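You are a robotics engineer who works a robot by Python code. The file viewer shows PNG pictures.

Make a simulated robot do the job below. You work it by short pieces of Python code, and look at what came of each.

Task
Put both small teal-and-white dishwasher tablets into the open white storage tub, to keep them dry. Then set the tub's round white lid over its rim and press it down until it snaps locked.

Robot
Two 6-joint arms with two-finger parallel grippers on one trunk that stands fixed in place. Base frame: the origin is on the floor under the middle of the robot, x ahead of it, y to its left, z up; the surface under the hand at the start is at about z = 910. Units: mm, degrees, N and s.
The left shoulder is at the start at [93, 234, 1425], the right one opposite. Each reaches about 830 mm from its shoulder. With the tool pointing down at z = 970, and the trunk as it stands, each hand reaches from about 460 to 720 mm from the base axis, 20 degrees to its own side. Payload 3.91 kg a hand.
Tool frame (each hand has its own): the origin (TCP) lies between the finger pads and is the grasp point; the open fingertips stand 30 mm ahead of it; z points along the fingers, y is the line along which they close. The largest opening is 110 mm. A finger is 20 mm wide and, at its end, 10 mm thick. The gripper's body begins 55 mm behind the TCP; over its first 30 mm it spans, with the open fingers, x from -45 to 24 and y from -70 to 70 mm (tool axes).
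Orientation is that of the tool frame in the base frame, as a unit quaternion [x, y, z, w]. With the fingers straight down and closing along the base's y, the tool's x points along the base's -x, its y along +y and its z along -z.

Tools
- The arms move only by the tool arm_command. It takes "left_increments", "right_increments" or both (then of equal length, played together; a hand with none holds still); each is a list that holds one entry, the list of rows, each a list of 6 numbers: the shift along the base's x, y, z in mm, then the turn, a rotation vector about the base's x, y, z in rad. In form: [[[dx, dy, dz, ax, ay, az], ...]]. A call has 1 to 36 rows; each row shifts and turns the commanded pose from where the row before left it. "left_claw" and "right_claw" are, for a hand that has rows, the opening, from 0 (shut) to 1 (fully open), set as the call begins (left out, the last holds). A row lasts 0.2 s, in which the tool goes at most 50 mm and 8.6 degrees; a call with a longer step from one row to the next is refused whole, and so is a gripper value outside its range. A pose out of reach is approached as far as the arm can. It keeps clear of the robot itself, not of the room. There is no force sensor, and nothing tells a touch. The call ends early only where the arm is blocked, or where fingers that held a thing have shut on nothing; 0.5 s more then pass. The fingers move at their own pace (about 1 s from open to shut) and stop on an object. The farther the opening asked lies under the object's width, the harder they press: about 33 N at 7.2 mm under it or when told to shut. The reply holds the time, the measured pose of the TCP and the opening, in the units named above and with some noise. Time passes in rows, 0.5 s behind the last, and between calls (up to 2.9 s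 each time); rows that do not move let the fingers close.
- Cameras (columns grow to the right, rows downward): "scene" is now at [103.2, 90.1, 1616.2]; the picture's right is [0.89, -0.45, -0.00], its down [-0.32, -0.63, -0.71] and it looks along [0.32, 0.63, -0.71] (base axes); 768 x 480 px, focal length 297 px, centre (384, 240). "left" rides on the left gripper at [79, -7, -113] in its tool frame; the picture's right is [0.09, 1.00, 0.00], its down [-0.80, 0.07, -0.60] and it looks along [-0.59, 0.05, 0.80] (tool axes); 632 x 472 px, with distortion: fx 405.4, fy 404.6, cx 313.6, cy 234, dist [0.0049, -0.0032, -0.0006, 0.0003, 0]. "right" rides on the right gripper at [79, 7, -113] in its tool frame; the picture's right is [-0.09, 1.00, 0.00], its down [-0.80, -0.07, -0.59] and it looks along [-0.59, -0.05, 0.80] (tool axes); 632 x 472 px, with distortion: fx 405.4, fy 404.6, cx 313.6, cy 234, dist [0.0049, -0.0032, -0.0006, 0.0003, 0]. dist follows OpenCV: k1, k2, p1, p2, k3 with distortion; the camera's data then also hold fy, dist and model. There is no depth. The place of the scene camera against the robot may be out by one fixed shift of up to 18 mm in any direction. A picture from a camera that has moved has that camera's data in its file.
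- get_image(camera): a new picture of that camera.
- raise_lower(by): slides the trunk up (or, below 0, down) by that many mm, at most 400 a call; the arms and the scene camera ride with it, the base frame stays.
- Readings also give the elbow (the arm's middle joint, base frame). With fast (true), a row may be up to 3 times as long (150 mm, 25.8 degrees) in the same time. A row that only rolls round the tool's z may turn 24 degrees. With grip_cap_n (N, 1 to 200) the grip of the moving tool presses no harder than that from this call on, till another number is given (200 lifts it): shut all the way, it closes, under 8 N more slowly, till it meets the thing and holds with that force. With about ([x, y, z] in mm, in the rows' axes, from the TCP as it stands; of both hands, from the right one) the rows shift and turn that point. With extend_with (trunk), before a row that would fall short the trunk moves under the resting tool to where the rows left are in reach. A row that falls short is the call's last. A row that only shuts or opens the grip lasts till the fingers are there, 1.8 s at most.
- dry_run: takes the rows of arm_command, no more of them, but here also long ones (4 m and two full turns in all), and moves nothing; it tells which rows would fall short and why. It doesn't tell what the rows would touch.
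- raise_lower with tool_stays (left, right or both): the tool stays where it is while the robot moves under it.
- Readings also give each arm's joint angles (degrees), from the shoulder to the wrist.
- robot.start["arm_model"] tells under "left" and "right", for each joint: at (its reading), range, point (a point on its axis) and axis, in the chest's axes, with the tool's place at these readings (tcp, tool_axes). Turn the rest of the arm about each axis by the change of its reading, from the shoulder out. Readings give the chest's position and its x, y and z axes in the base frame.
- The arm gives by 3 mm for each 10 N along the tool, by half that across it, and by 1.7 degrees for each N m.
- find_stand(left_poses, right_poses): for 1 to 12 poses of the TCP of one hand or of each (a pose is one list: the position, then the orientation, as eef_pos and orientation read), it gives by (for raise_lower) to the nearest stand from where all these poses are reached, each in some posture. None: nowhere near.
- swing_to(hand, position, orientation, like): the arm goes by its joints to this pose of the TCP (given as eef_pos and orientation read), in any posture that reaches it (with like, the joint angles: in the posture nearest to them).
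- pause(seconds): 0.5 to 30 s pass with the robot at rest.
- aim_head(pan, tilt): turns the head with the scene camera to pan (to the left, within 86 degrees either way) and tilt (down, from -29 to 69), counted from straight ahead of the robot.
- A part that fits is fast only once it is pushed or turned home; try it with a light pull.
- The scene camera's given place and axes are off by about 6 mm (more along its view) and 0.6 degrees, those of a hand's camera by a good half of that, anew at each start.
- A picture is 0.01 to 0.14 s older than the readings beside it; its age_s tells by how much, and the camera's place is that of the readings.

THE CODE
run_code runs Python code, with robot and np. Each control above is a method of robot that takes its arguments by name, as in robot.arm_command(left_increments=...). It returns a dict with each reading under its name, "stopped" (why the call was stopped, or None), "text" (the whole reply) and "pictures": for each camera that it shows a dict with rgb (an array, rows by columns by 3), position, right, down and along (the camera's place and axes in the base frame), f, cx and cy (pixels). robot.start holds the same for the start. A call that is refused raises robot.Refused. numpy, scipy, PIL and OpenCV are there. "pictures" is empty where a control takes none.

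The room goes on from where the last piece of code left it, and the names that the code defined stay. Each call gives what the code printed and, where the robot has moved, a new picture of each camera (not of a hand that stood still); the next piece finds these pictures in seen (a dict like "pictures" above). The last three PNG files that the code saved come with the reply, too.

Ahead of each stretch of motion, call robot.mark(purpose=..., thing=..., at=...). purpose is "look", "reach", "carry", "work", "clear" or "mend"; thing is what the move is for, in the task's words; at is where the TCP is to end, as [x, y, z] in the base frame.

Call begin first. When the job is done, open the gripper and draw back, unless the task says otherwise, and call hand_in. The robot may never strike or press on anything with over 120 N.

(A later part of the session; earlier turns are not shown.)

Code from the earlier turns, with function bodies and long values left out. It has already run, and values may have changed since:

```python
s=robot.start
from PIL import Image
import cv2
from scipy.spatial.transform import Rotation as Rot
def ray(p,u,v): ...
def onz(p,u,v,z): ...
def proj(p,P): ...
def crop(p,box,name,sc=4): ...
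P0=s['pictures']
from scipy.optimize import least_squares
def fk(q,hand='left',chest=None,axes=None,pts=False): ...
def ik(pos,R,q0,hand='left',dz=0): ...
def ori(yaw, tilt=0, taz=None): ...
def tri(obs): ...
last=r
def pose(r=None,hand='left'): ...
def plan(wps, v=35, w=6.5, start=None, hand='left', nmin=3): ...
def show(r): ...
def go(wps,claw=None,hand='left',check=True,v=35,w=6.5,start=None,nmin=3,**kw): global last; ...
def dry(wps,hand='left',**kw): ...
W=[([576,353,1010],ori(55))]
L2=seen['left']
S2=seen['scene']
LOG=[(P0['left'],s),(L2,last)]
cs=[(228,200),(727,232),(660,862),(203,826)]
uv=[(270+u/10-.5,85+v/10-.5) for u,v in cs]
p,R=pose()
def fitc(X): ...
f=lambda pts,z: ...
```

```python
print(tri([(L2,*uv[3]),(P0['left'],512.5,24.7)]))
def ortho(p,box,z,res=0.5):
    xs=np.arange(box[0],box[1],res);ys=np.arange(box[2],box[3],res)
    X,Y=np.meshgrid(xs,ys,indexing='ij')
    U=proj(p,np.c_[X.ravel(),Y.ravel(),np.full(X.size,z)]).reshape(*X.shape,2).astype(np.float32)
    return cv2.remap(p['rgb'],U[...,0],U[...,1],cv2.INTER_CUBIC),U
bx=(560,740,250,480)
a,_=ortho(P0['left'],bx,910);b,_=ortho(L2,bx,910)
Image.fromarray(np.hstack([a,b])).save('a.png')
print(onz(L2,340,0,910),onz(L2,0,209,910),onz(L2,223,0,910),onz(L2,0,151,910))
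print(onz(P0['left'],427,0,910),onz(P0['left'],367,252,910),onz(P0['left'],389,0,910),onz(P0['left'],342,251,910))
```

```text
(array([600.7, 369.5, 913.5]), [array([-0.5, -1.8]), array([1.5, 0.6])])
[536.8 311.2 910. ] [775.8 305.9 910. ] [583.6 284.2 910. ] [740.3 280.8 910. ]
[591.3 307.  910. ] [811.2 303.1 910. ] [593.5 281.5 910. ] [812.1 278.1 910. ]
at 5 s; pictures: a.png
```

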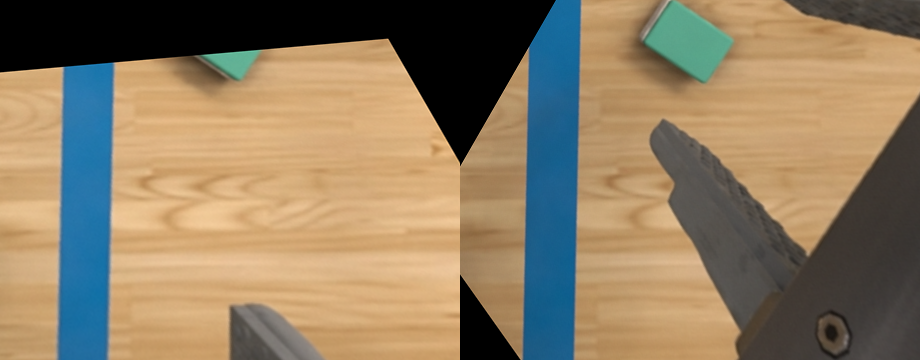

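```python
robot.mark(purpose='reach',thing='near dishwasher tablet',at=[578,357.5,944])
go([([578,357.5,944],ori(56))],v=22)
L3=robot.get_image(camera='left')['pictures']['left'];LOG.append((L3,last))
Image.fromarray(L3['rgb']).save('a.png')
Z=[[[0,0,0,0,0,0]]]
last=robot.arm_command(left_increments=Z,left_claw=0.0,grip_cap_n=15);show(last)
```

```text
stopped None
time_s 6.5
left_eef_pos [577.4, 356.5, 943.3]
left_orientation [-0.471, 0.882, 0.001, 0.0]
left_finger_gap 54.6
left_joint angles [30.2, 19.4, 0.0, 60.7, 18.5, -91.3, 54.1]
left_elbow [280.7, 336.7, 1145.9]
right_eef_pos [593.6, 92.0, 1202.4]
chest position [6.6, 3.7, 1420.7]
stopped None
time_s 9.7
left_eef_pos [576.9, 356.7, 943.3]
left_orientation [-0.47, 0.883, 0.002, 0.002]
left_finger_gap 0.0
left_joint angles [30.1, 19.4, 0.0, 60.9, 18.2, -91.4, 54.1]
left_elbow [280.1, 337.4, 1147.9]
right_eef_pos [593.5, 92.1, 1202.4]
chest position [6.6, 3.7, 1420.7]
at 10 s; pictures: scene, left, a.png
```

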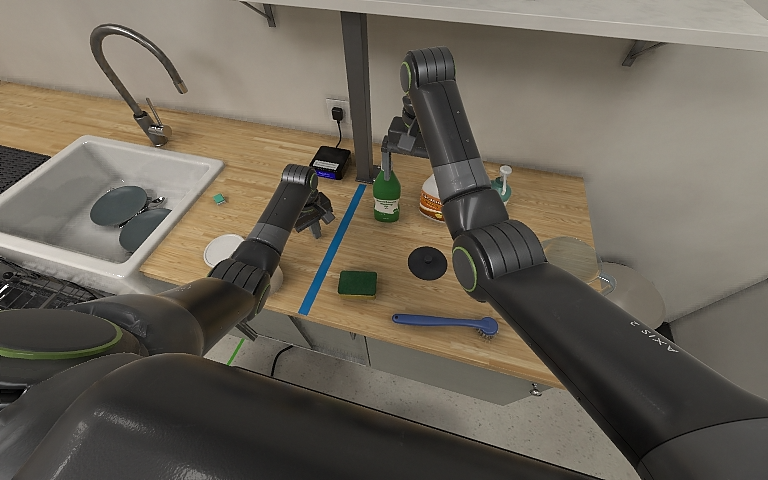

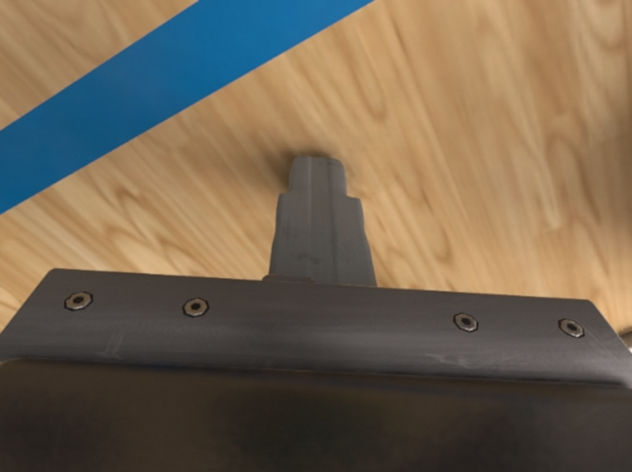

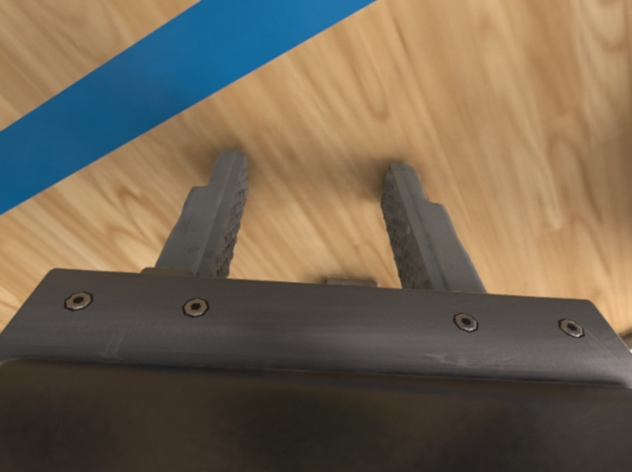

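```python
L4=seen['left'];S4=seen['scene']
crop(L3,(290,250,410,310),'a.png',8)
crop(S4,(190,150,370,320),'b.png',6)
print(onz(L3,327,278,910),onz(L3,376,281,910),proj(L3,[577.5,358.7,925]))
bx=(480,700,250,480)
a,_=ortho(L2,bx,910);b,_=ortho(L3,bx,910)
Image.fromarray(np.hstack([a,b])).save('c.png')
```

```text
[598.4 408.3 910. ] [578.3 421.6 910. ] [[316.5 200.9]]
at 10 s; pictures: a.png, b.png, c.png
```

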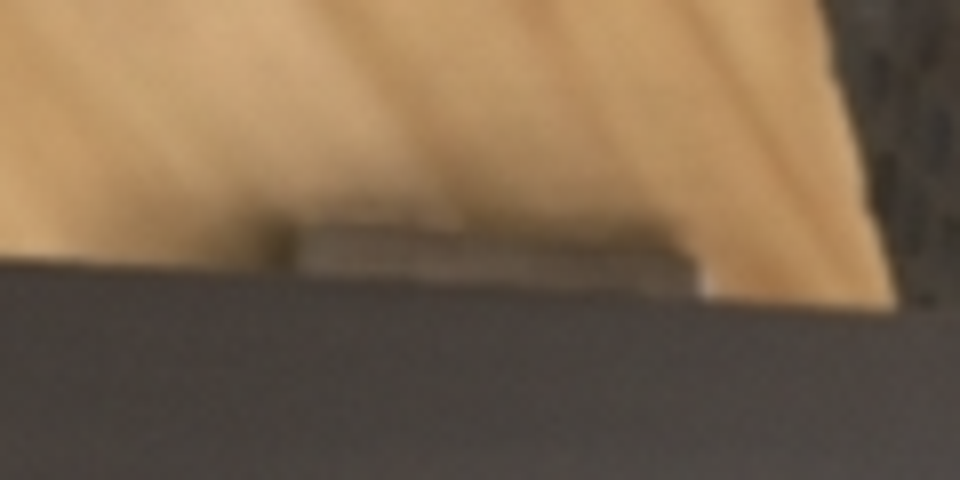

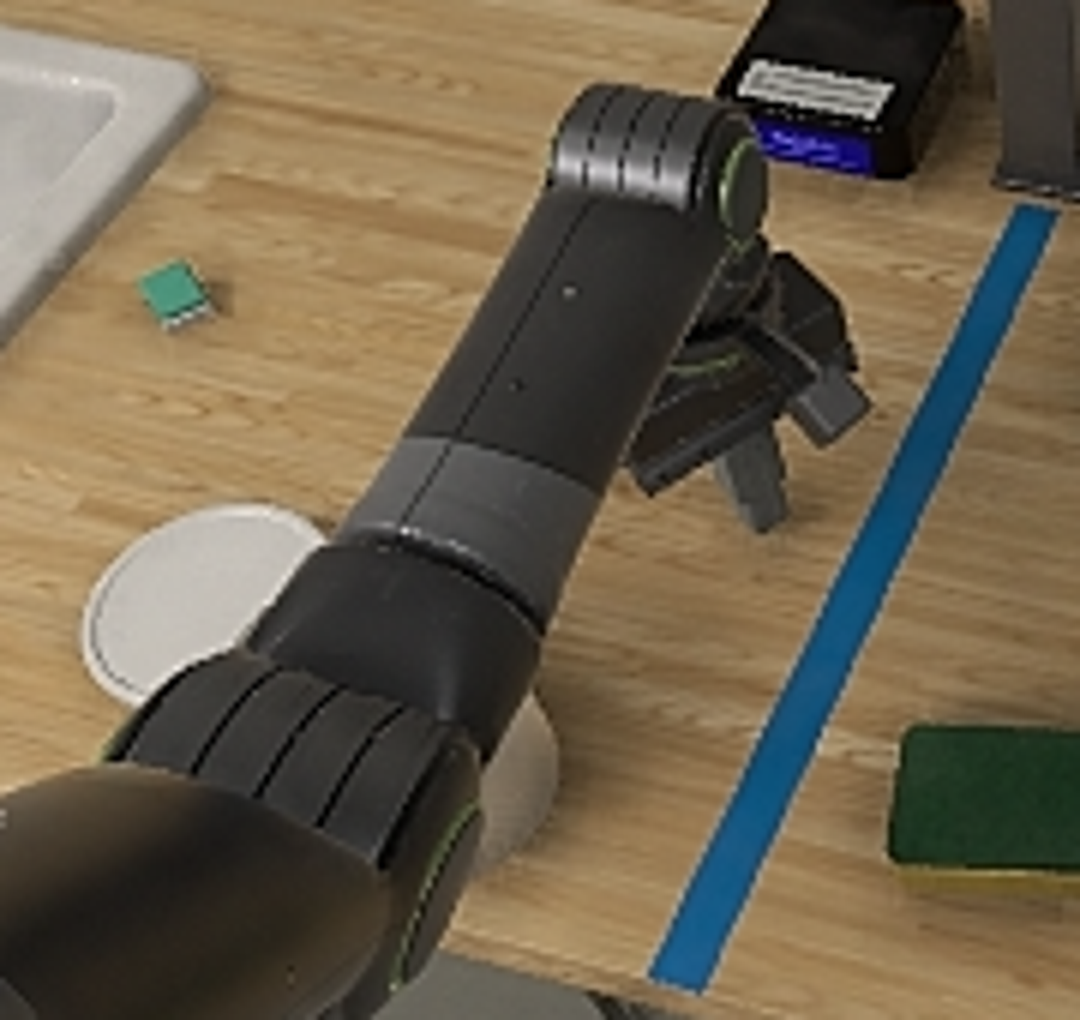

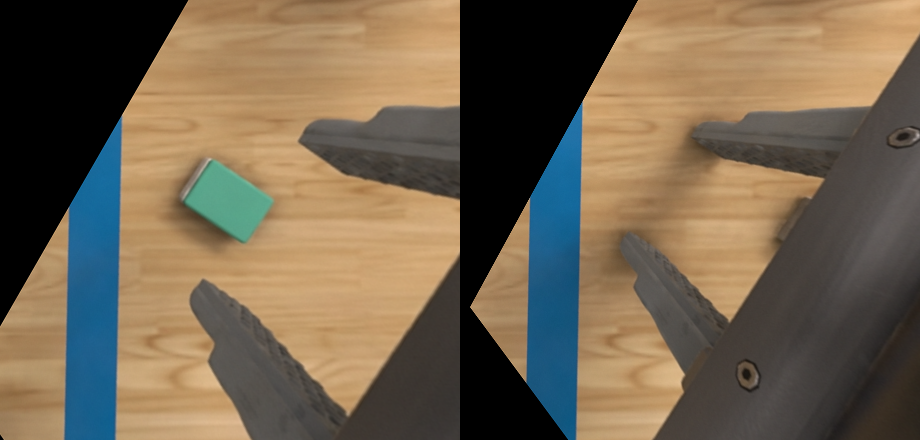

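```python
robot.mark(purpose='mend',thing='near dishwasher tablet',at=[598,428,944])
go([([581,370,972],ori(56)),([597,426,982],ori(56))],claw=0.5,v=22)
L5=seen_l=robot.get_image(camera='left')['pictures']['left'];LOG.append((L5,last))
def tablet(p,z=925):
    hsv=cv2.cvtColor(p['rgb'],cv2.COLOR_RGB2HSV)
    m=((hsv[...,0]>60)&(hsv[...,0]<92)&(hsv[...,1]>60)&(hsv[...,2]>40)).astype(np.uint8)
    out=[]
    for c in cv2.findContours(m,cv2.RETR_EXTERNAL,cv2.CHAIN_APPROX_NONE)[0]:
        if cv2.contourArea(c)<40: continue
        X=np.array([onz(p,u,v,z)[:2] for u,v in c[:,0]],np.float32)
        (cx,cy),(a,b),an=cv2.minAreaRect(X)
        if a<b: a,b,an=b,a,an+90
        out.append(np.array([cx,cy,a,b,an%180]))
    return out
print(tablet(L5),tablet(L2))
```

```text
stopped None
time_s 11.5
left_eef_pos [596.2, 426.8, 980.6]
left_orientation [-0.471, 0.882, -0.002, -0.001]
left_finger_gap 55.3
left_joint angles [35.4, 27.6, 0.0, 53.6, 25.1, -91.5, 48.5]
left_elbow [303.6, 378.2, 1184.4]
right_eef_pos [593.6, 92.0, 1202.5]
chest position [6.8, 4.2, 1420.7]
[array([597.1, 429.6,  34.6,  24.6,  54. ])] [array([577.4, 358.4,  35. ,  24.9,  56.2])]
at 12 s; pictures: scene, left
```

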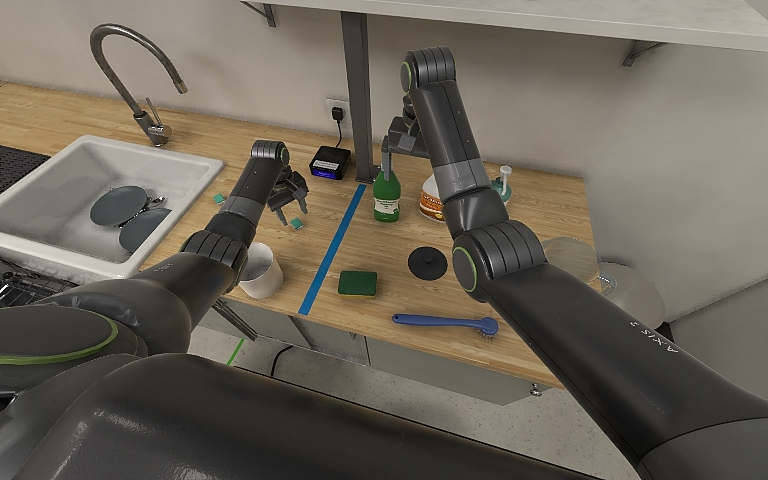

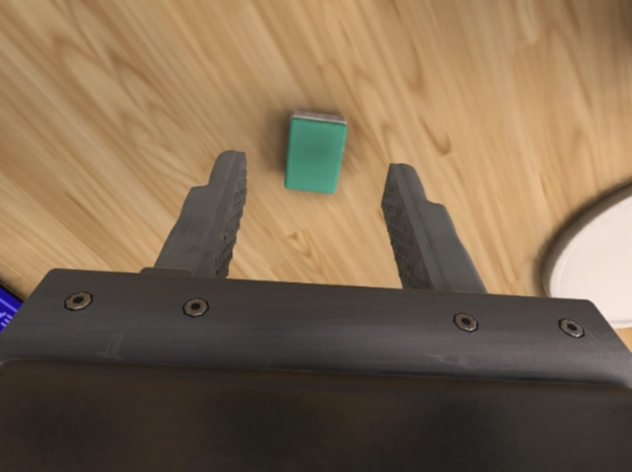

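```python
S5=seen['scene']
def snap():
    p=robot.get_image(camera='left')['pictures']['left'];LOG.append((p,last));return p
robot.mark(purpose='reach',thing='near dishwasher tablet',at=[598,429,944])
go([([598,429,944],ori(54))],v=18)
L6=snap();t=tablet(L6);print(t)
if t and np.linalg.norm(t[0][:2]-pose()[0][:2])<8:
    last=robot.arm_command(left_increments=Z,left_claw=0.0,grip_cap_n=15);show(last)
crop(S5,(225,230,295,305),'a.png',14)
```

```text
stopped None
time_s 13.1
left_eef_pos [598.9, 428.6, 945.5]
left_orientation [-0.452, 0.892, 0.001, -0.001]
left_finger_gap 55.3
left_joint angles [37.1, 26.0, 0.0, 43.9, 23.5, -84.0, 43.4]
left_elbow [316.9, 365.4, 1189.0]
right_eef_pos [593.4, 92.0, 1202.6]
chest position [6.6, 4.0, 1420.7]
[array([595.9, 428.5,  34.8,  24.7,  53.9])]
stopped None
time_s 15.3
left_eef_pos [599.5, 429.1, 945.2]
left_orientation [-0.451, 0.892, 0.002, 0.003]
left_finger_gap 25.6
left_joint angles [36.8, 26.0, 0.0, 44.7, 23.4, -83.9, 43.6]
left_elbow [313.4, 366.1, 1186.8]
right_eef_pos [593.5, 92.0, 1202.4]
chest position [6.7, 4.0, 1420.7]
at 15 s; pictures: scene, left, a.png
```

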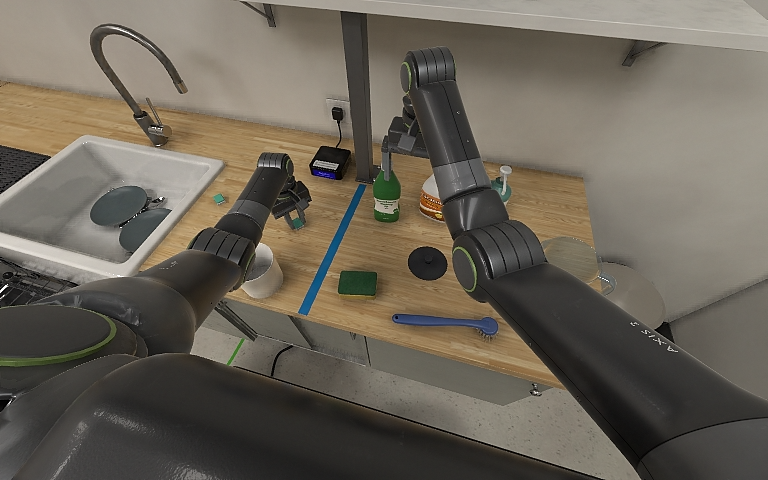

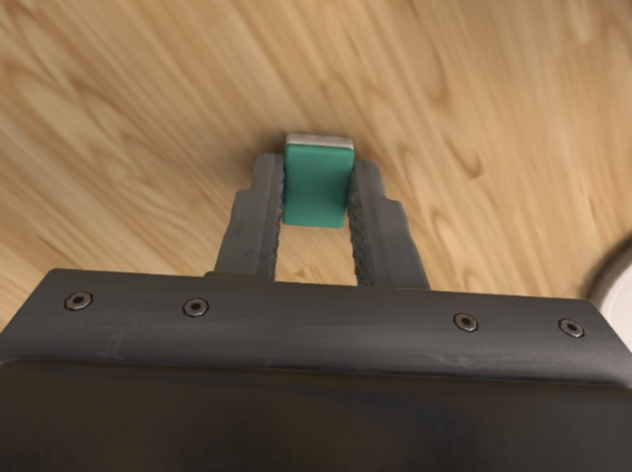

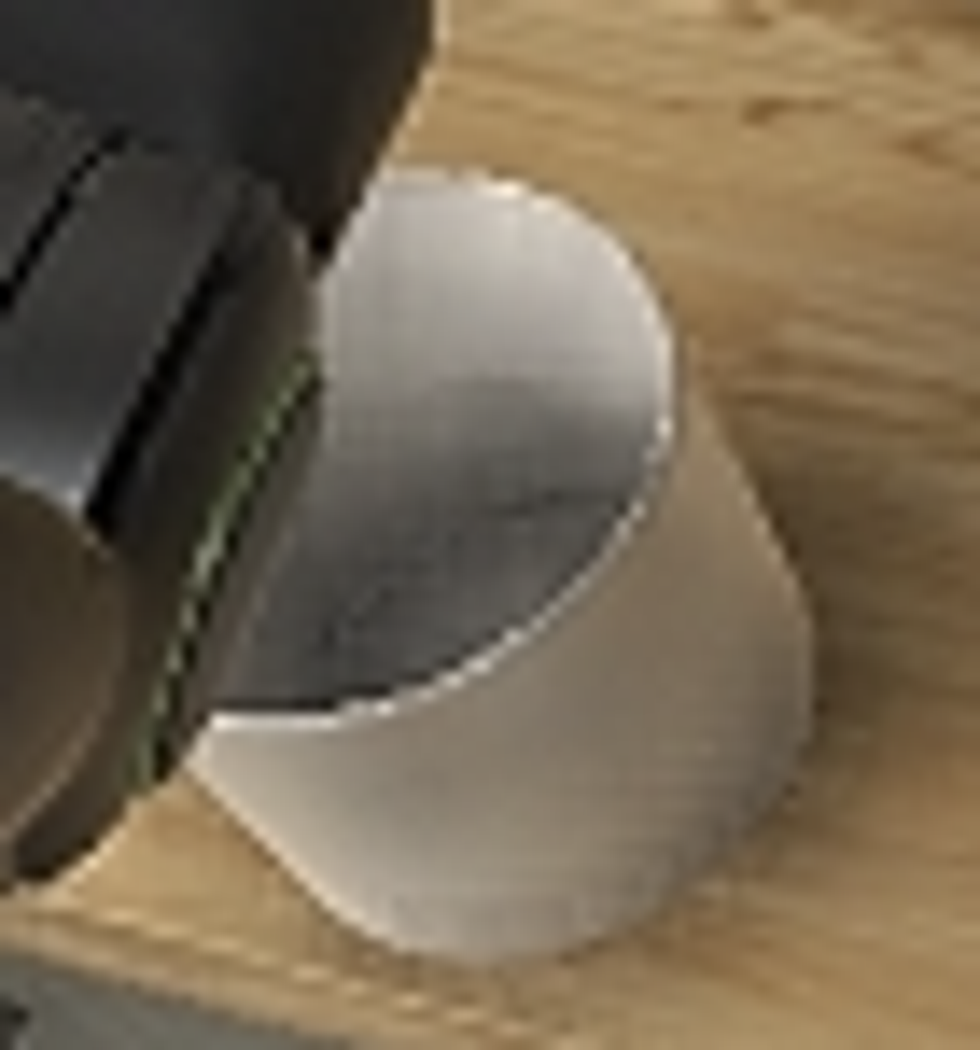

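```python
L7=seen['left'];LOG.append((L7,last))
f=lambda pts,z:np.array([onz(S5,225+u/14-.5,230+v/14-.5,z) for u,v in pts])
base=[(815,650),(805,750),(760,825),(690,895),(600,945),(500,965),(400,955)]
top=[(400,180),(500,187),(580,212),(640,275),(668,360),(660,440),(620,530),(520,638),(450,682),(380,712),(300,722),(225,722)]
print('base',fitc(f(base,910)))
for z in (980,990,995,1000,1010): print(z,fitc(f(top,z)))
print(tablet(S5)); print(tablet(S2))
print('lid L5',fitc(np.array([onz(L5,u,v,922) for u,v in [(630,187),(600,205),(575,230),(557,260),(549,290)]])))
for yaw in (54,40,30):
  for z in (1070,1040,980):
    q,e,P=ik(np.array([406,434,z]),ori(yaw),last['left_joint angles']);print(yaw,z,q,round(e,1),P[3])
```

```text
base (array([399. , 417.2]), np.float64(49.17947936667807), np.float64(0.21237997573758566))
980 (array([412.3, 436.8]), np.float64(55.00434442379646), np.float64(0.5208340997378731))
990 (array([407.9, 430.2]), np.float64(54.11689130305587), np.float64(0.5124308390128104))
995 (array([405.7, 426.8]), np.float64(53.673164742685564), np.float64(0.5082292086502751))
1000 (array([403.5, 423.5]), np.float64(53.2294381823106), np.float64(0.5040275782877504))
1010 (array([399.1, 416.9]), np.float64(52.341985061570156), np.float64(0.495624317562668))
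[array([451.5, 178.5,  86.7,  56.8, 102.7]), array([586.7, 407.9,  31.8,  22.2,  50.2]), array([613. , 678.8,  34.4,  22.2,  53.8]), array([ 897.8, -142.3,   36. ,   34. ,   32.2])]
[array([450.9, 178.1,  86.2,  55.6, 102.7]), array([567.9, 339. ,  34.3,  20.7,  58.5]), array([613.1, 679. ,  34.4,  22.2,  53.8]), array([ 862.2, -174.2,   59.2,   16.6,  166. ]), array([ 900.5, -144.6,   42. ,   31.3,    3.3])]
lid L5 (array([455.6, 578. ]), np.float64(62.49842871050246), np.float64(0.5900134333416246))
54 1070 [   5.6   47.3    0.   107.7   50.1 -107.2   69. ] 0.0 [ 130.7  491.8 1186.5]
54 1040 [   4.3   43.8    0.   104.7   45.6 -104.7   65.5] 0.0 [ 124.8  476.9 1170. ]
54 980 [  2.8  37.4   0.   97.1  37.8 -98.4  59.1] 0.0 [ 116.8  447.4 1143.5]
40 1070 [   5.6   47.3    0.   107.7   50.1 -107.2   55. ] 0.0 [ 130.7  491.8 1186.5]
40 1040 [   4.3   43.8    0.   104.7   45.6 -104.7   51.5] 0.0 [ 124.8  476.9 1170. ]
40 980 [  2.8  37.4   0.   97.1  37.8 -98.4  45.1] 0.0 [ 116.8  447.4 1143.5]
30 1070 [   5.6   47.3    0.   107.7   50.1 -107.2   45. ] 0.0 [ 130.7  491.8 1186.5]
30 1040 [   4.3   43.8    0.   104.7   45.6 -104.7   41.5] 0.0 [ 124.8  476.9 1170. ]
30 980 [  2.8  37.4   0.   97.1  37.8 -98.4  35.1] 0.0 [ 116.8  447.4 1143.5]
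at 15 s; pictures: none, as the robot has not moved
```

```python
robot.mark(purpose='carry',thing='near dishwasher tablet into the storage tub',at=[406,436,964])
go([([580,430,1010],ori(52)),([500,433,1068],ori(47)),([406,436,1072],ori(42))],v=38)
L8=snap()
```

```text
stopped None
time_s 17.5
left_eef_pos [403.6, 435.2, 1071.4]
left_orientation [-0.359, 0.933, -0.002, -0.001]
left_finger_gap 25.6
left_joint angles [4.9, 48.5, 0.0, 109.5, 51.4, -107.2, 58.5]
left_elbow [123.9, 493.7, 1191.4]
right_eef_pos [593.5, 91.5, 1202.1]
chest position [5.1, 4.3, 1419.8]
at 17 s; pictures: scene, left
```

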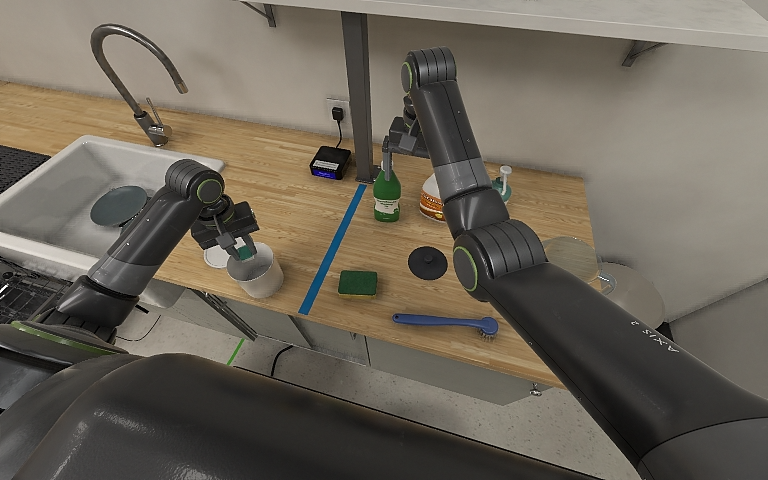

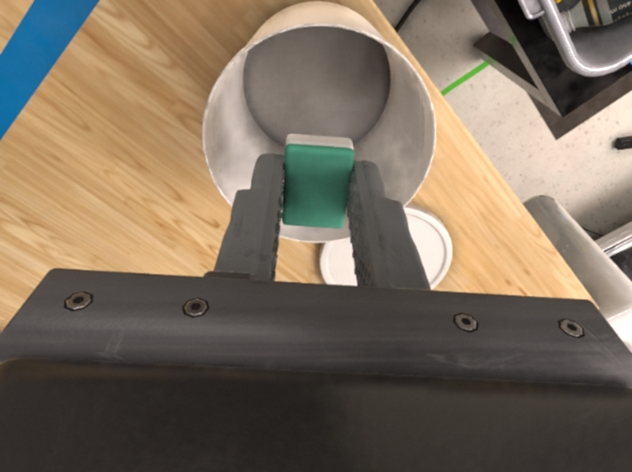

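```python
S8=seen['scene'];L8=seen['left'];r8=last
crop(L8,(190,0,470,300),'a.png',4)
crop(L8,(310,195,470,300),'b.png',8)
crop(L5,(522,165,632,335),'c.png',6)
from scipy.ndimage import map_coordinates,gaussian_filter
def circ(c,r,z,a=None):
    a=np.linspace(0,2*np.pi,180,endpoint=False) if a is None else a
    return np.c_[c[0]+r*np.cos(a),c[1]+r*np.sin(a),np.full(len(a),z)]
rim=[(202,135),(207,100),(221,195),(436,130),(429,90),(421,185),(320,243),(290,240),(320,26),(260,38),(380,39)]
for z in (1000,1005,1010,1015): print(z,fitc(np.array([onz(L8,u,v,z) for u,v in rim])))
print('floor',fitc(np.array([onz(L8,u,v,913) for u,v in [(243,78),(249,108),(268,136),(391,76),(385,106),(368,133)]])))
print('base',[onz(L8,u,v,910) for u,v in [(317,1),(280,11),(355,11)]])
```

```text
1000 (array([406.5, 441.9]), np.float64(56.6869219829783), np.float64(0.4127629685135197))
1005 (array([404.9, 440.1]), np.float64(55.15069103493115), np.float64(0.40157698020694516))
1010 (array([403.4, 438.4]), np.float64(53.61446008688677), np.float64(0.39039099190035403))
1015 (array([401.9, 436.6]), np.float64(52.078229138834246), np.float64(0.3792050035937674))
floor (array([402.8, 437.3]), np.float64(48.06944303009753), np.float64(0.20325730793354846))
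base [array([369.8, 401.5, 910. ]), array([389.6, 390.4, 910. ]), array([356.7, 420.8, 910. ])]
at 17 s; pictures: a.png, b.png, c.png
```

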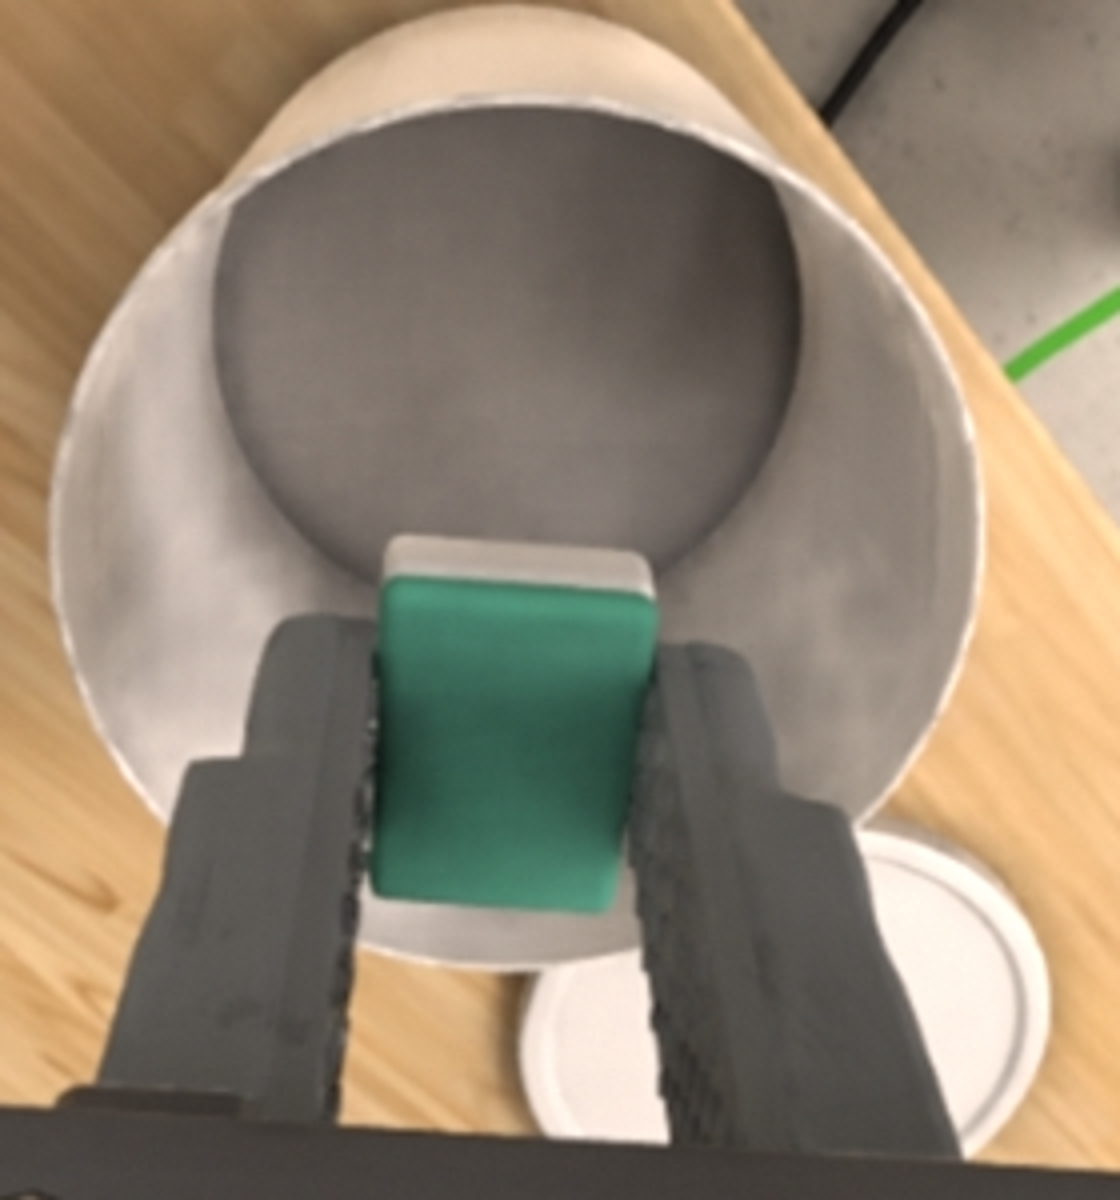

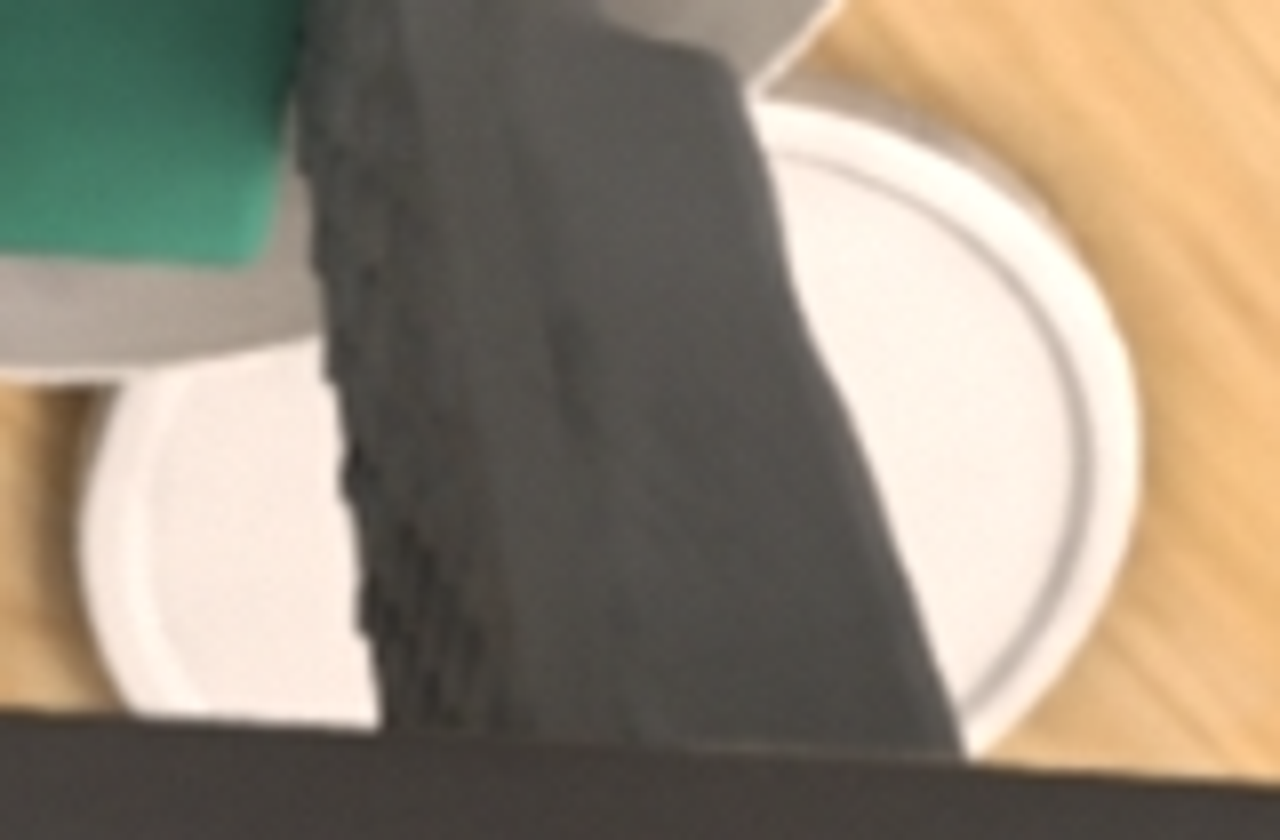

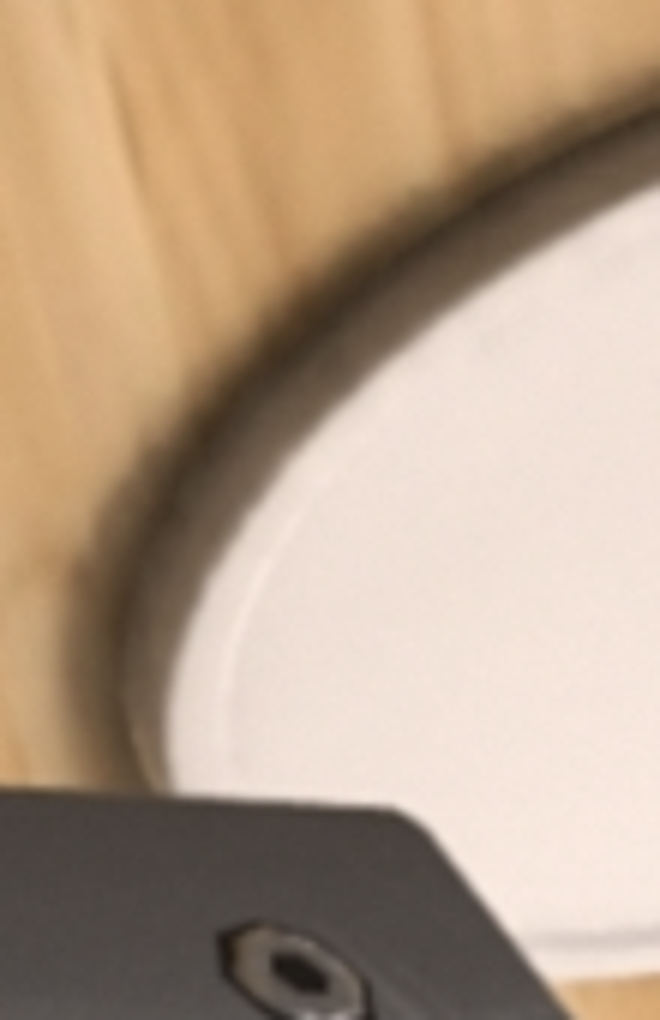

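```python
lidp=[(310+u/8-.5,195+v/8-.5) for u,v in [(120,390),(85,490),(80,560),(100,650),(135,710),(790,100),(900,130),(1000,190),(1090,290),(1140,420),(1125,560),(1070,670),(990,755)]]
for z in (918,922,926): print(z,fitc(np.array([onz(L8,u,v,z) for u,v in lidp])))
LOG.append((L8,r8))
for p,r in LOG:
    pp,R=pose(r)
    print(r['time_s'],np.round(R.T@(p['position']-pp),2),np.round(R.T@p['along']*1000),r['left_finger_gap'],pp)
crop(P0['left'],(130,130,210,210),'a.png',10)
crop(P0['left'],(430,155,510,235),'b.png',10)
crop(L4,(275,140,355,220),'c.png',10)
```

```text
918 (array([458. , 584.7]), np.float64(56.50745404102207), np.float64(0.2806150926900883))
922 (array([456.4, 581.6]), np.float64(55.65931214172052), np.float64(0.2764032338879936))
926 (array([454.8, 578.5]), np.float64(54.811170242417035), np.float64(0.2721913750858822))
0.0 [  79.6   -7.3 -110.8] [-594.   53.  803.] 109.9 [ 641.5  235.  1112.9]
4.9 [  79.8   -6.4 -112.8] [-593.   51.  803.] 54.6 [ 575.5  353.2 1011.8]
6.5 [  78.9   -7.2 -112. ] [-594.   53.  803.] 54.6 [577.4 356.5 943.3]
11.5 [  78.    -6.3 -113. ] [-592.   52.  804.] 55.3 [596.2 426.8 980.6]
13.1 [  79.2   -6.3 -113. ] [-592.   53.  805.] 55.3 [598.9 428.6 945.5]
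15.3 [  79.9   -7.2 -113.7] [-592.   49.  805.] 25.6 [599.5 429.1 945.2]
17.5 [  78.7   -7.5 -112.8] [-592.   56.  804.] 25.6 [ 403.6  435.2 1071.4]
17.5 [  78.7   -7.5 -112.8] [-592.   56.  804.] 25.6 [ 403.6  435.2 1071.4]
at 17 s; pictures: a.png, b.png, c.png
```

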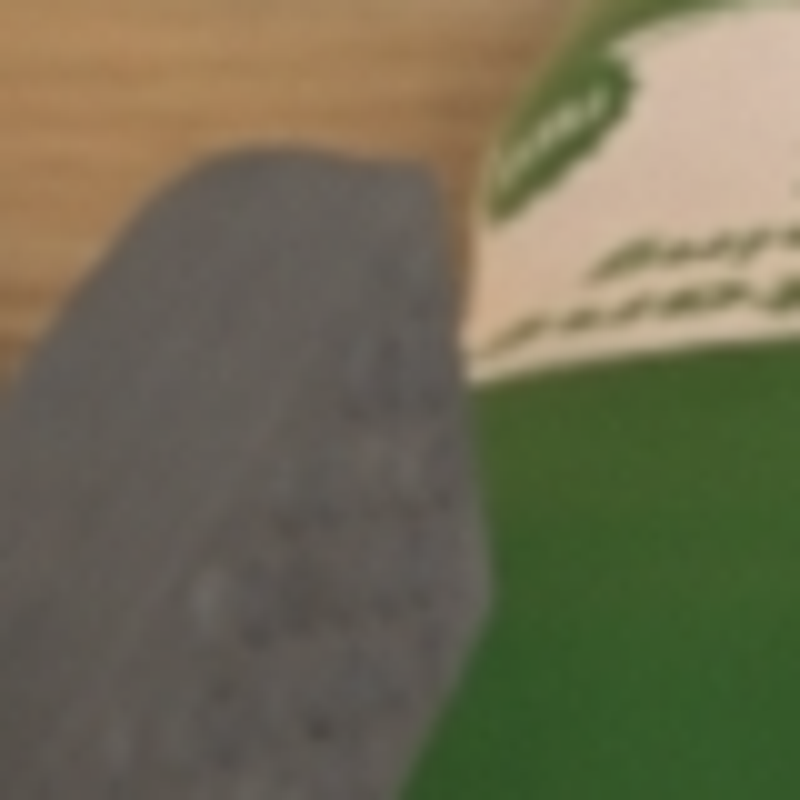

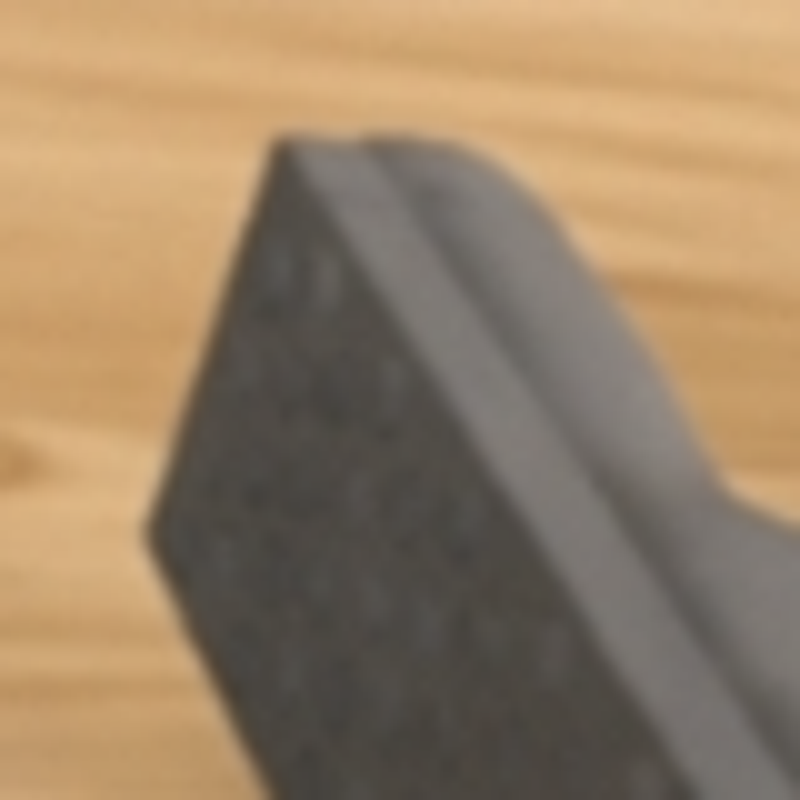

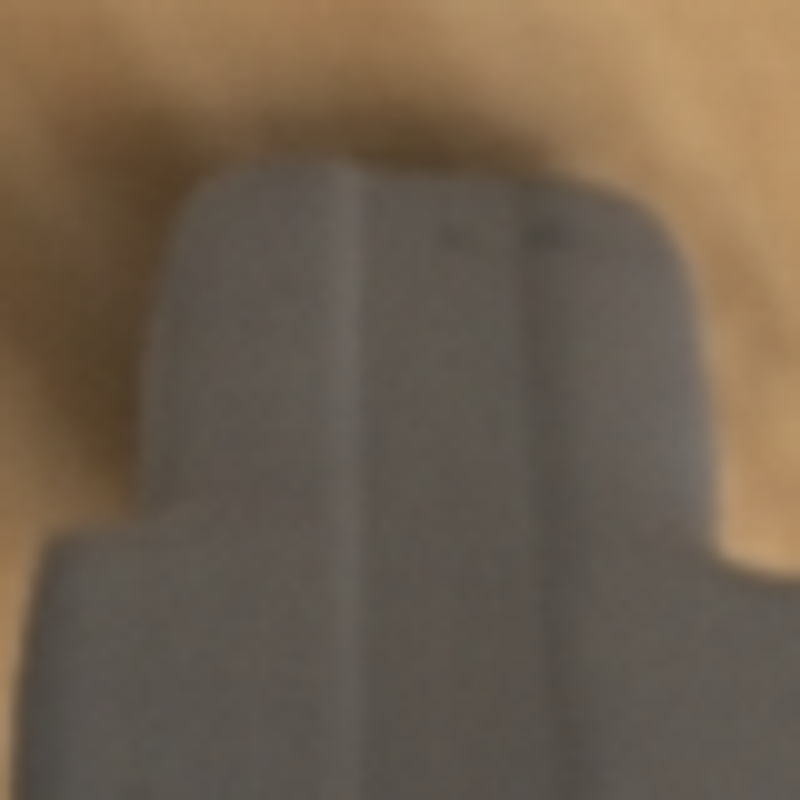

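```python
def gmask(p):
    hsv=cv2.cvtColor(p['rgb'],cv2.COLOR_RGB2HSV)
    wood=(hsv[...,0]>10)&(hsv[...,0]<24)&(hsv[...,1]>75)&(hsv[...,2]>110)
    tape=(hsv[...,0]>95)&(hsv[...,0]<110)&(hsv[...,1]>150)
    m=cv2.morphologyEx((wood|tape).astype(np.uint8),cv2.MORPH_CLOSE,np.ones((7,7),np.uint8))
    m[275:]=0
    return cv2.erode(m,np.ones((7,7),np.uint8))
BX=(340,860,150,800);RES=0.6
def orth2(p):
    a,U=ortho(p,BX,910,RES)
    m=cv2.remap(gmask(p),U[...,0],U[...,1],cv2.INTER_NEAREST)
    xs=np.arange(BX[0],BX[1],RES);ys=np.arange(BX[2],BX[3],RES);X,Y=np.meshgrid(xs,ys,indexing='ij')
    D=np.stack([X,Y,np.full_like(X,910)],-1)-p['position'];m[(D@p['along'])/np.linalg.norm(D,axis=-1)<0.68]=0
    g=np.log(a.astype(np.float32)[...,1:].mean(-1)+10);g=cv2.GaussianBlur(g,(0,0),1.2)-cv2.GaussianBlur(g,(0,0),5)
    return g,cv2.erode(m,np.ones((15,15),np.uint8))
def match(pa,pb,oa,ob,h=24,sr=14):
    out=[];(ga,ma),(gb,mb)=oa,ob
    ok=cv2.erode(ma&mb,np.ones((2*h+1,2*h+1),np.uint8),borderValue=0)
    for i in range(h+sr,ga.shape[0]-h-sr,22):
        for j in range(h+sr,ga.shape[1]-h-sr,22):
            if not ok[i,j]: continue
            c=cv2.matchTemplate(gb[i-h-sr:i+h+sr+1,j-h-sr:j+h+sr+1],ga[i-h:i+h+1,j-h:j+h+1],cv2.TM_CCOEFF_NORMED)
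            a,b=np.unravel_index(c.argmax(),c.shape)
            if c.max()<0.8 or a in(0,2*sr) or b in (0,2*sr): continue
            ca=2*c[a,b]-c[a-1,b]-c[a+1,b];cb=2*c[a,b]-c[a,b-1]-c[a,b+1]
            if min(ca,cb)<0.012: continue
            da=a-sr+.5*(c[a+1,b]-c[a-1,b])/ca;db=b-sr+.5*(c[a,b+1]-c[a,b-1])/cb
            X=np.array([BX[0]+i*RES,BX[2]+j*RES,910]);Y=X+[da*RES,db*RES,0]
            out.append(np.r_[camM(pa).T@(X-pa['position']),camM(pb).T@(Y-pb['position'])])
    return np.array(out)
def camM(p):
    M=np.stack([p['right'],p['down'],p['along']],1);u,_,vt=np.linalg.svd(M);return u@vt
Mt=Rot.from_matrix([pose(r)[1].T@camM(p) for p,r in LOG]).mean().as_matrix();ct=np.array([79,-7,-113.])
tp=dict(L8);tp.update(position=ct,right=Mt[:,0],down=Mt[:,1],along=Mt[:,2])
def corr(p,x):
    M=camM(p);q=dict(p);M2=M@Rot.from_rotvec(x[3:6]).as_matrix()
    q.update(position=p['position']+M@x[:3],right=M2[:,0],down=M2[:,1],along=M2[:,2]);return q
FT=[(1,-55,173.2,145.8),(-1,-55,179,189.5),(1,55,457,167.8),(-1,55,443.8,208),(1,0,317.7,156.8),(1,-27.5,245.6,152),(1,27.5,389.3,163),(-1,27.5,380.3,204.5)]
def bundle(ps):
    O=[orth2(p) for p in ps];MM=[]
    for i in range(len(ps)):
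        for j in range(i+1,len(ps)):
            m=match(ps[i],ps[j],O[i],O[j])
            if len(m)>2: MM.append((i,j,m))
    print([(i,j,len(m)) for i,j,m in MM])
    def res(x):
        cs=[corr(corr(p,x[9+6*i:15+6*i]),x) for i,p in enumerate(ps)];o=[]
        for i,j,m in MM:
            XX=[]
            for c,d in ((cs[i],m[:,:3]),(cs[j],m[:,3:])):
                D=d@camM(c).T;XX.append(c['position']+D*((x[6]-c['position'][2])/D[:,2])[:,None])
            e=(XX[0]-XX[1])[:,:2].ravel()/0.3;o.append(e/(1+e**2/4)**.25)
        t=corr(tp,x)
        o.append(np.concatenate([(proj(t,[a*x[7],y,x[8]])[0]-[u,v])/0.6 for a,y,u,v in FT]))
        o.append(np.r_[x[:3]/3,x[3:6]/0.006,(x[7]-9.7)/1,(x[8]-30)/.7])
        e=x[9:].reshape(-1,6);o.append((e/np.r_[[.5]*3,[.002]*3]).ravel())
        return np.concatenate(o)
    x0=np.r_[np.zeros(6),910,10,30,np.zeros(6*len(ps))]
    o=least_squares(res,x0,x_scale=np.r_[[1]*3,[.003]*3,1,1,1,np.tile([1,1,1,.003,.003,.003],len(ps))])
    sd=np.sqrt(np.diag(np.linalg.inv(o.jac.T@o.jac)))
    print('t',o.x[:3],'rot mrad',o.x[3:6]*1000,'z,w,tip',o.x[6:9],'sd',sd[:3],sd[3:6]*1000,sd[6],'rms',np.sqrt(np.mean(o.fun**2)))
    t=corr(tp,o.x);print([np.round(proj(t,[a*o.x[7],y,o.x[8]])[0]-[u,v],1) for a,y,u,v in FT])
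    return o.x,[corr(corr(p,o.x[9+6*i:15+6*i]),o.x) for i,p in enumerate(ps)]
CAL,CS=bundle([P0['left'],L2,L3,L4,L5,L6,L7,L8])
C8=CS[-1]
for z in (916,919,922,926): print('lid',z,fitc(np.array([onz(C8,u,v,z) for u,v in lidp])))
for z in (1005,1010,1015): print('rim',z,fitc(np.array([onz(C8,u,v,z) for u,v in rim])))
print('floor',fitc(np.array([onz(C8,u,v,CAL[6]+3) for u,v in [(243,78),(249,108),(268,136),(391,76),(385,106),(368,133)]])))
```

```text
[(0, 1, 36), (0, 2, 7), (0, 3, 14), (0, 4, 9), (0, 5, 6), (0, 6, 13), (0, 7, 7), (1, 2, 12), (1, 3, 19), (1, 7, 4), (2, 3, 12), (3, 7, 4), (4, 5, 9), (4, 6, 12), (4, 7, 5), (5, 6, 10), (5, 7, 3), (6, 7, 4)]
t [-1.8  0.5  0. ] rot mrad [-0.9  4.3  6.3] z,w,tip [907.3   9.6  30. ] sd [0.3 0.5 0.6] [2.1 1.7 1.5] 0.8765103034138054 rms 0.4020021459560321
[array([-0. ,  0.5]), array([-0.2,  0.4]), array([ 0.4, -0.1]), array([0.1, 0.4]), array([0.4, 0.5]), array([ 0.8, -0.2]), array([-0.9, -0.5]), array([-0.9, -0.6])]
lid 916 (array([460.7, 587.1]), np.float64(57.27467843547559), np.float64(0.3149057722195687))
lid 919 (array([459.5, 584.8]), np.float64(56.63623266921895), np.float64(0.3113954904941242))
lid 922 (array([458.3, 582.4]), np.float64(55.99778690295896), np.float64(0.30788520876863673))
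lid 926 (array([456.7, 579.3]), np.float64(55.146525881281995), np.float64(0.303204833134666))
rim 1005 (array([406.2, 439.9]), np.float64(55.40500001784518), np.float64(0.3886348961965252))
rim 1010 (array([404.7, 438.1]), np.float64(53.86707127263861), np.float64(0.3778471915117719))
rim 1015 (array([403.2, 436.4]), np.float64(52.329142527425965), np.float64(0.36705948682701856))
floor (array([404.2, 438. ]), np.float64(48.690503891746204), np.float64(0.20003541310998937))
at 17 s; pictures: none, as the robot has not moved
```

```python
TUB=np.array([404.3,437.8])
u42=np.array([np.cos(np.radians(42)),np.sin(np.radians(42))])
tgt=np.r_[TUB+15*u42,964]
robot.mark(purpose='carry',thing='near dishwasher tablet into the storage tub',at=tgt.tolist())
go([(np.r_[tgt[:2],1030],ori(42)),(tgt,ori(42))],v=24)
L9=snap()
Image.fromarray(L9['rgb']).save('a.png')
```

```text
stopped None
time_s 19.2
left_eef_pos [417.6, 447.8, 963.9]
left_orientation [-0.359, 0.933, 0.003, -0.003]
left_finger_gap 25.6
left_joint angles [3.9, 37.1, 0.0, 92.6, 37.0, -96.0, 44.7]
left_elbow [123.3, 445.5, 1145.5]
right_eef_pos [593.1, 91.8, 1202.3]
chest position [5.1, 4.3, 1419.8]
at 19 s; pictures: scene, left, a.png
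```

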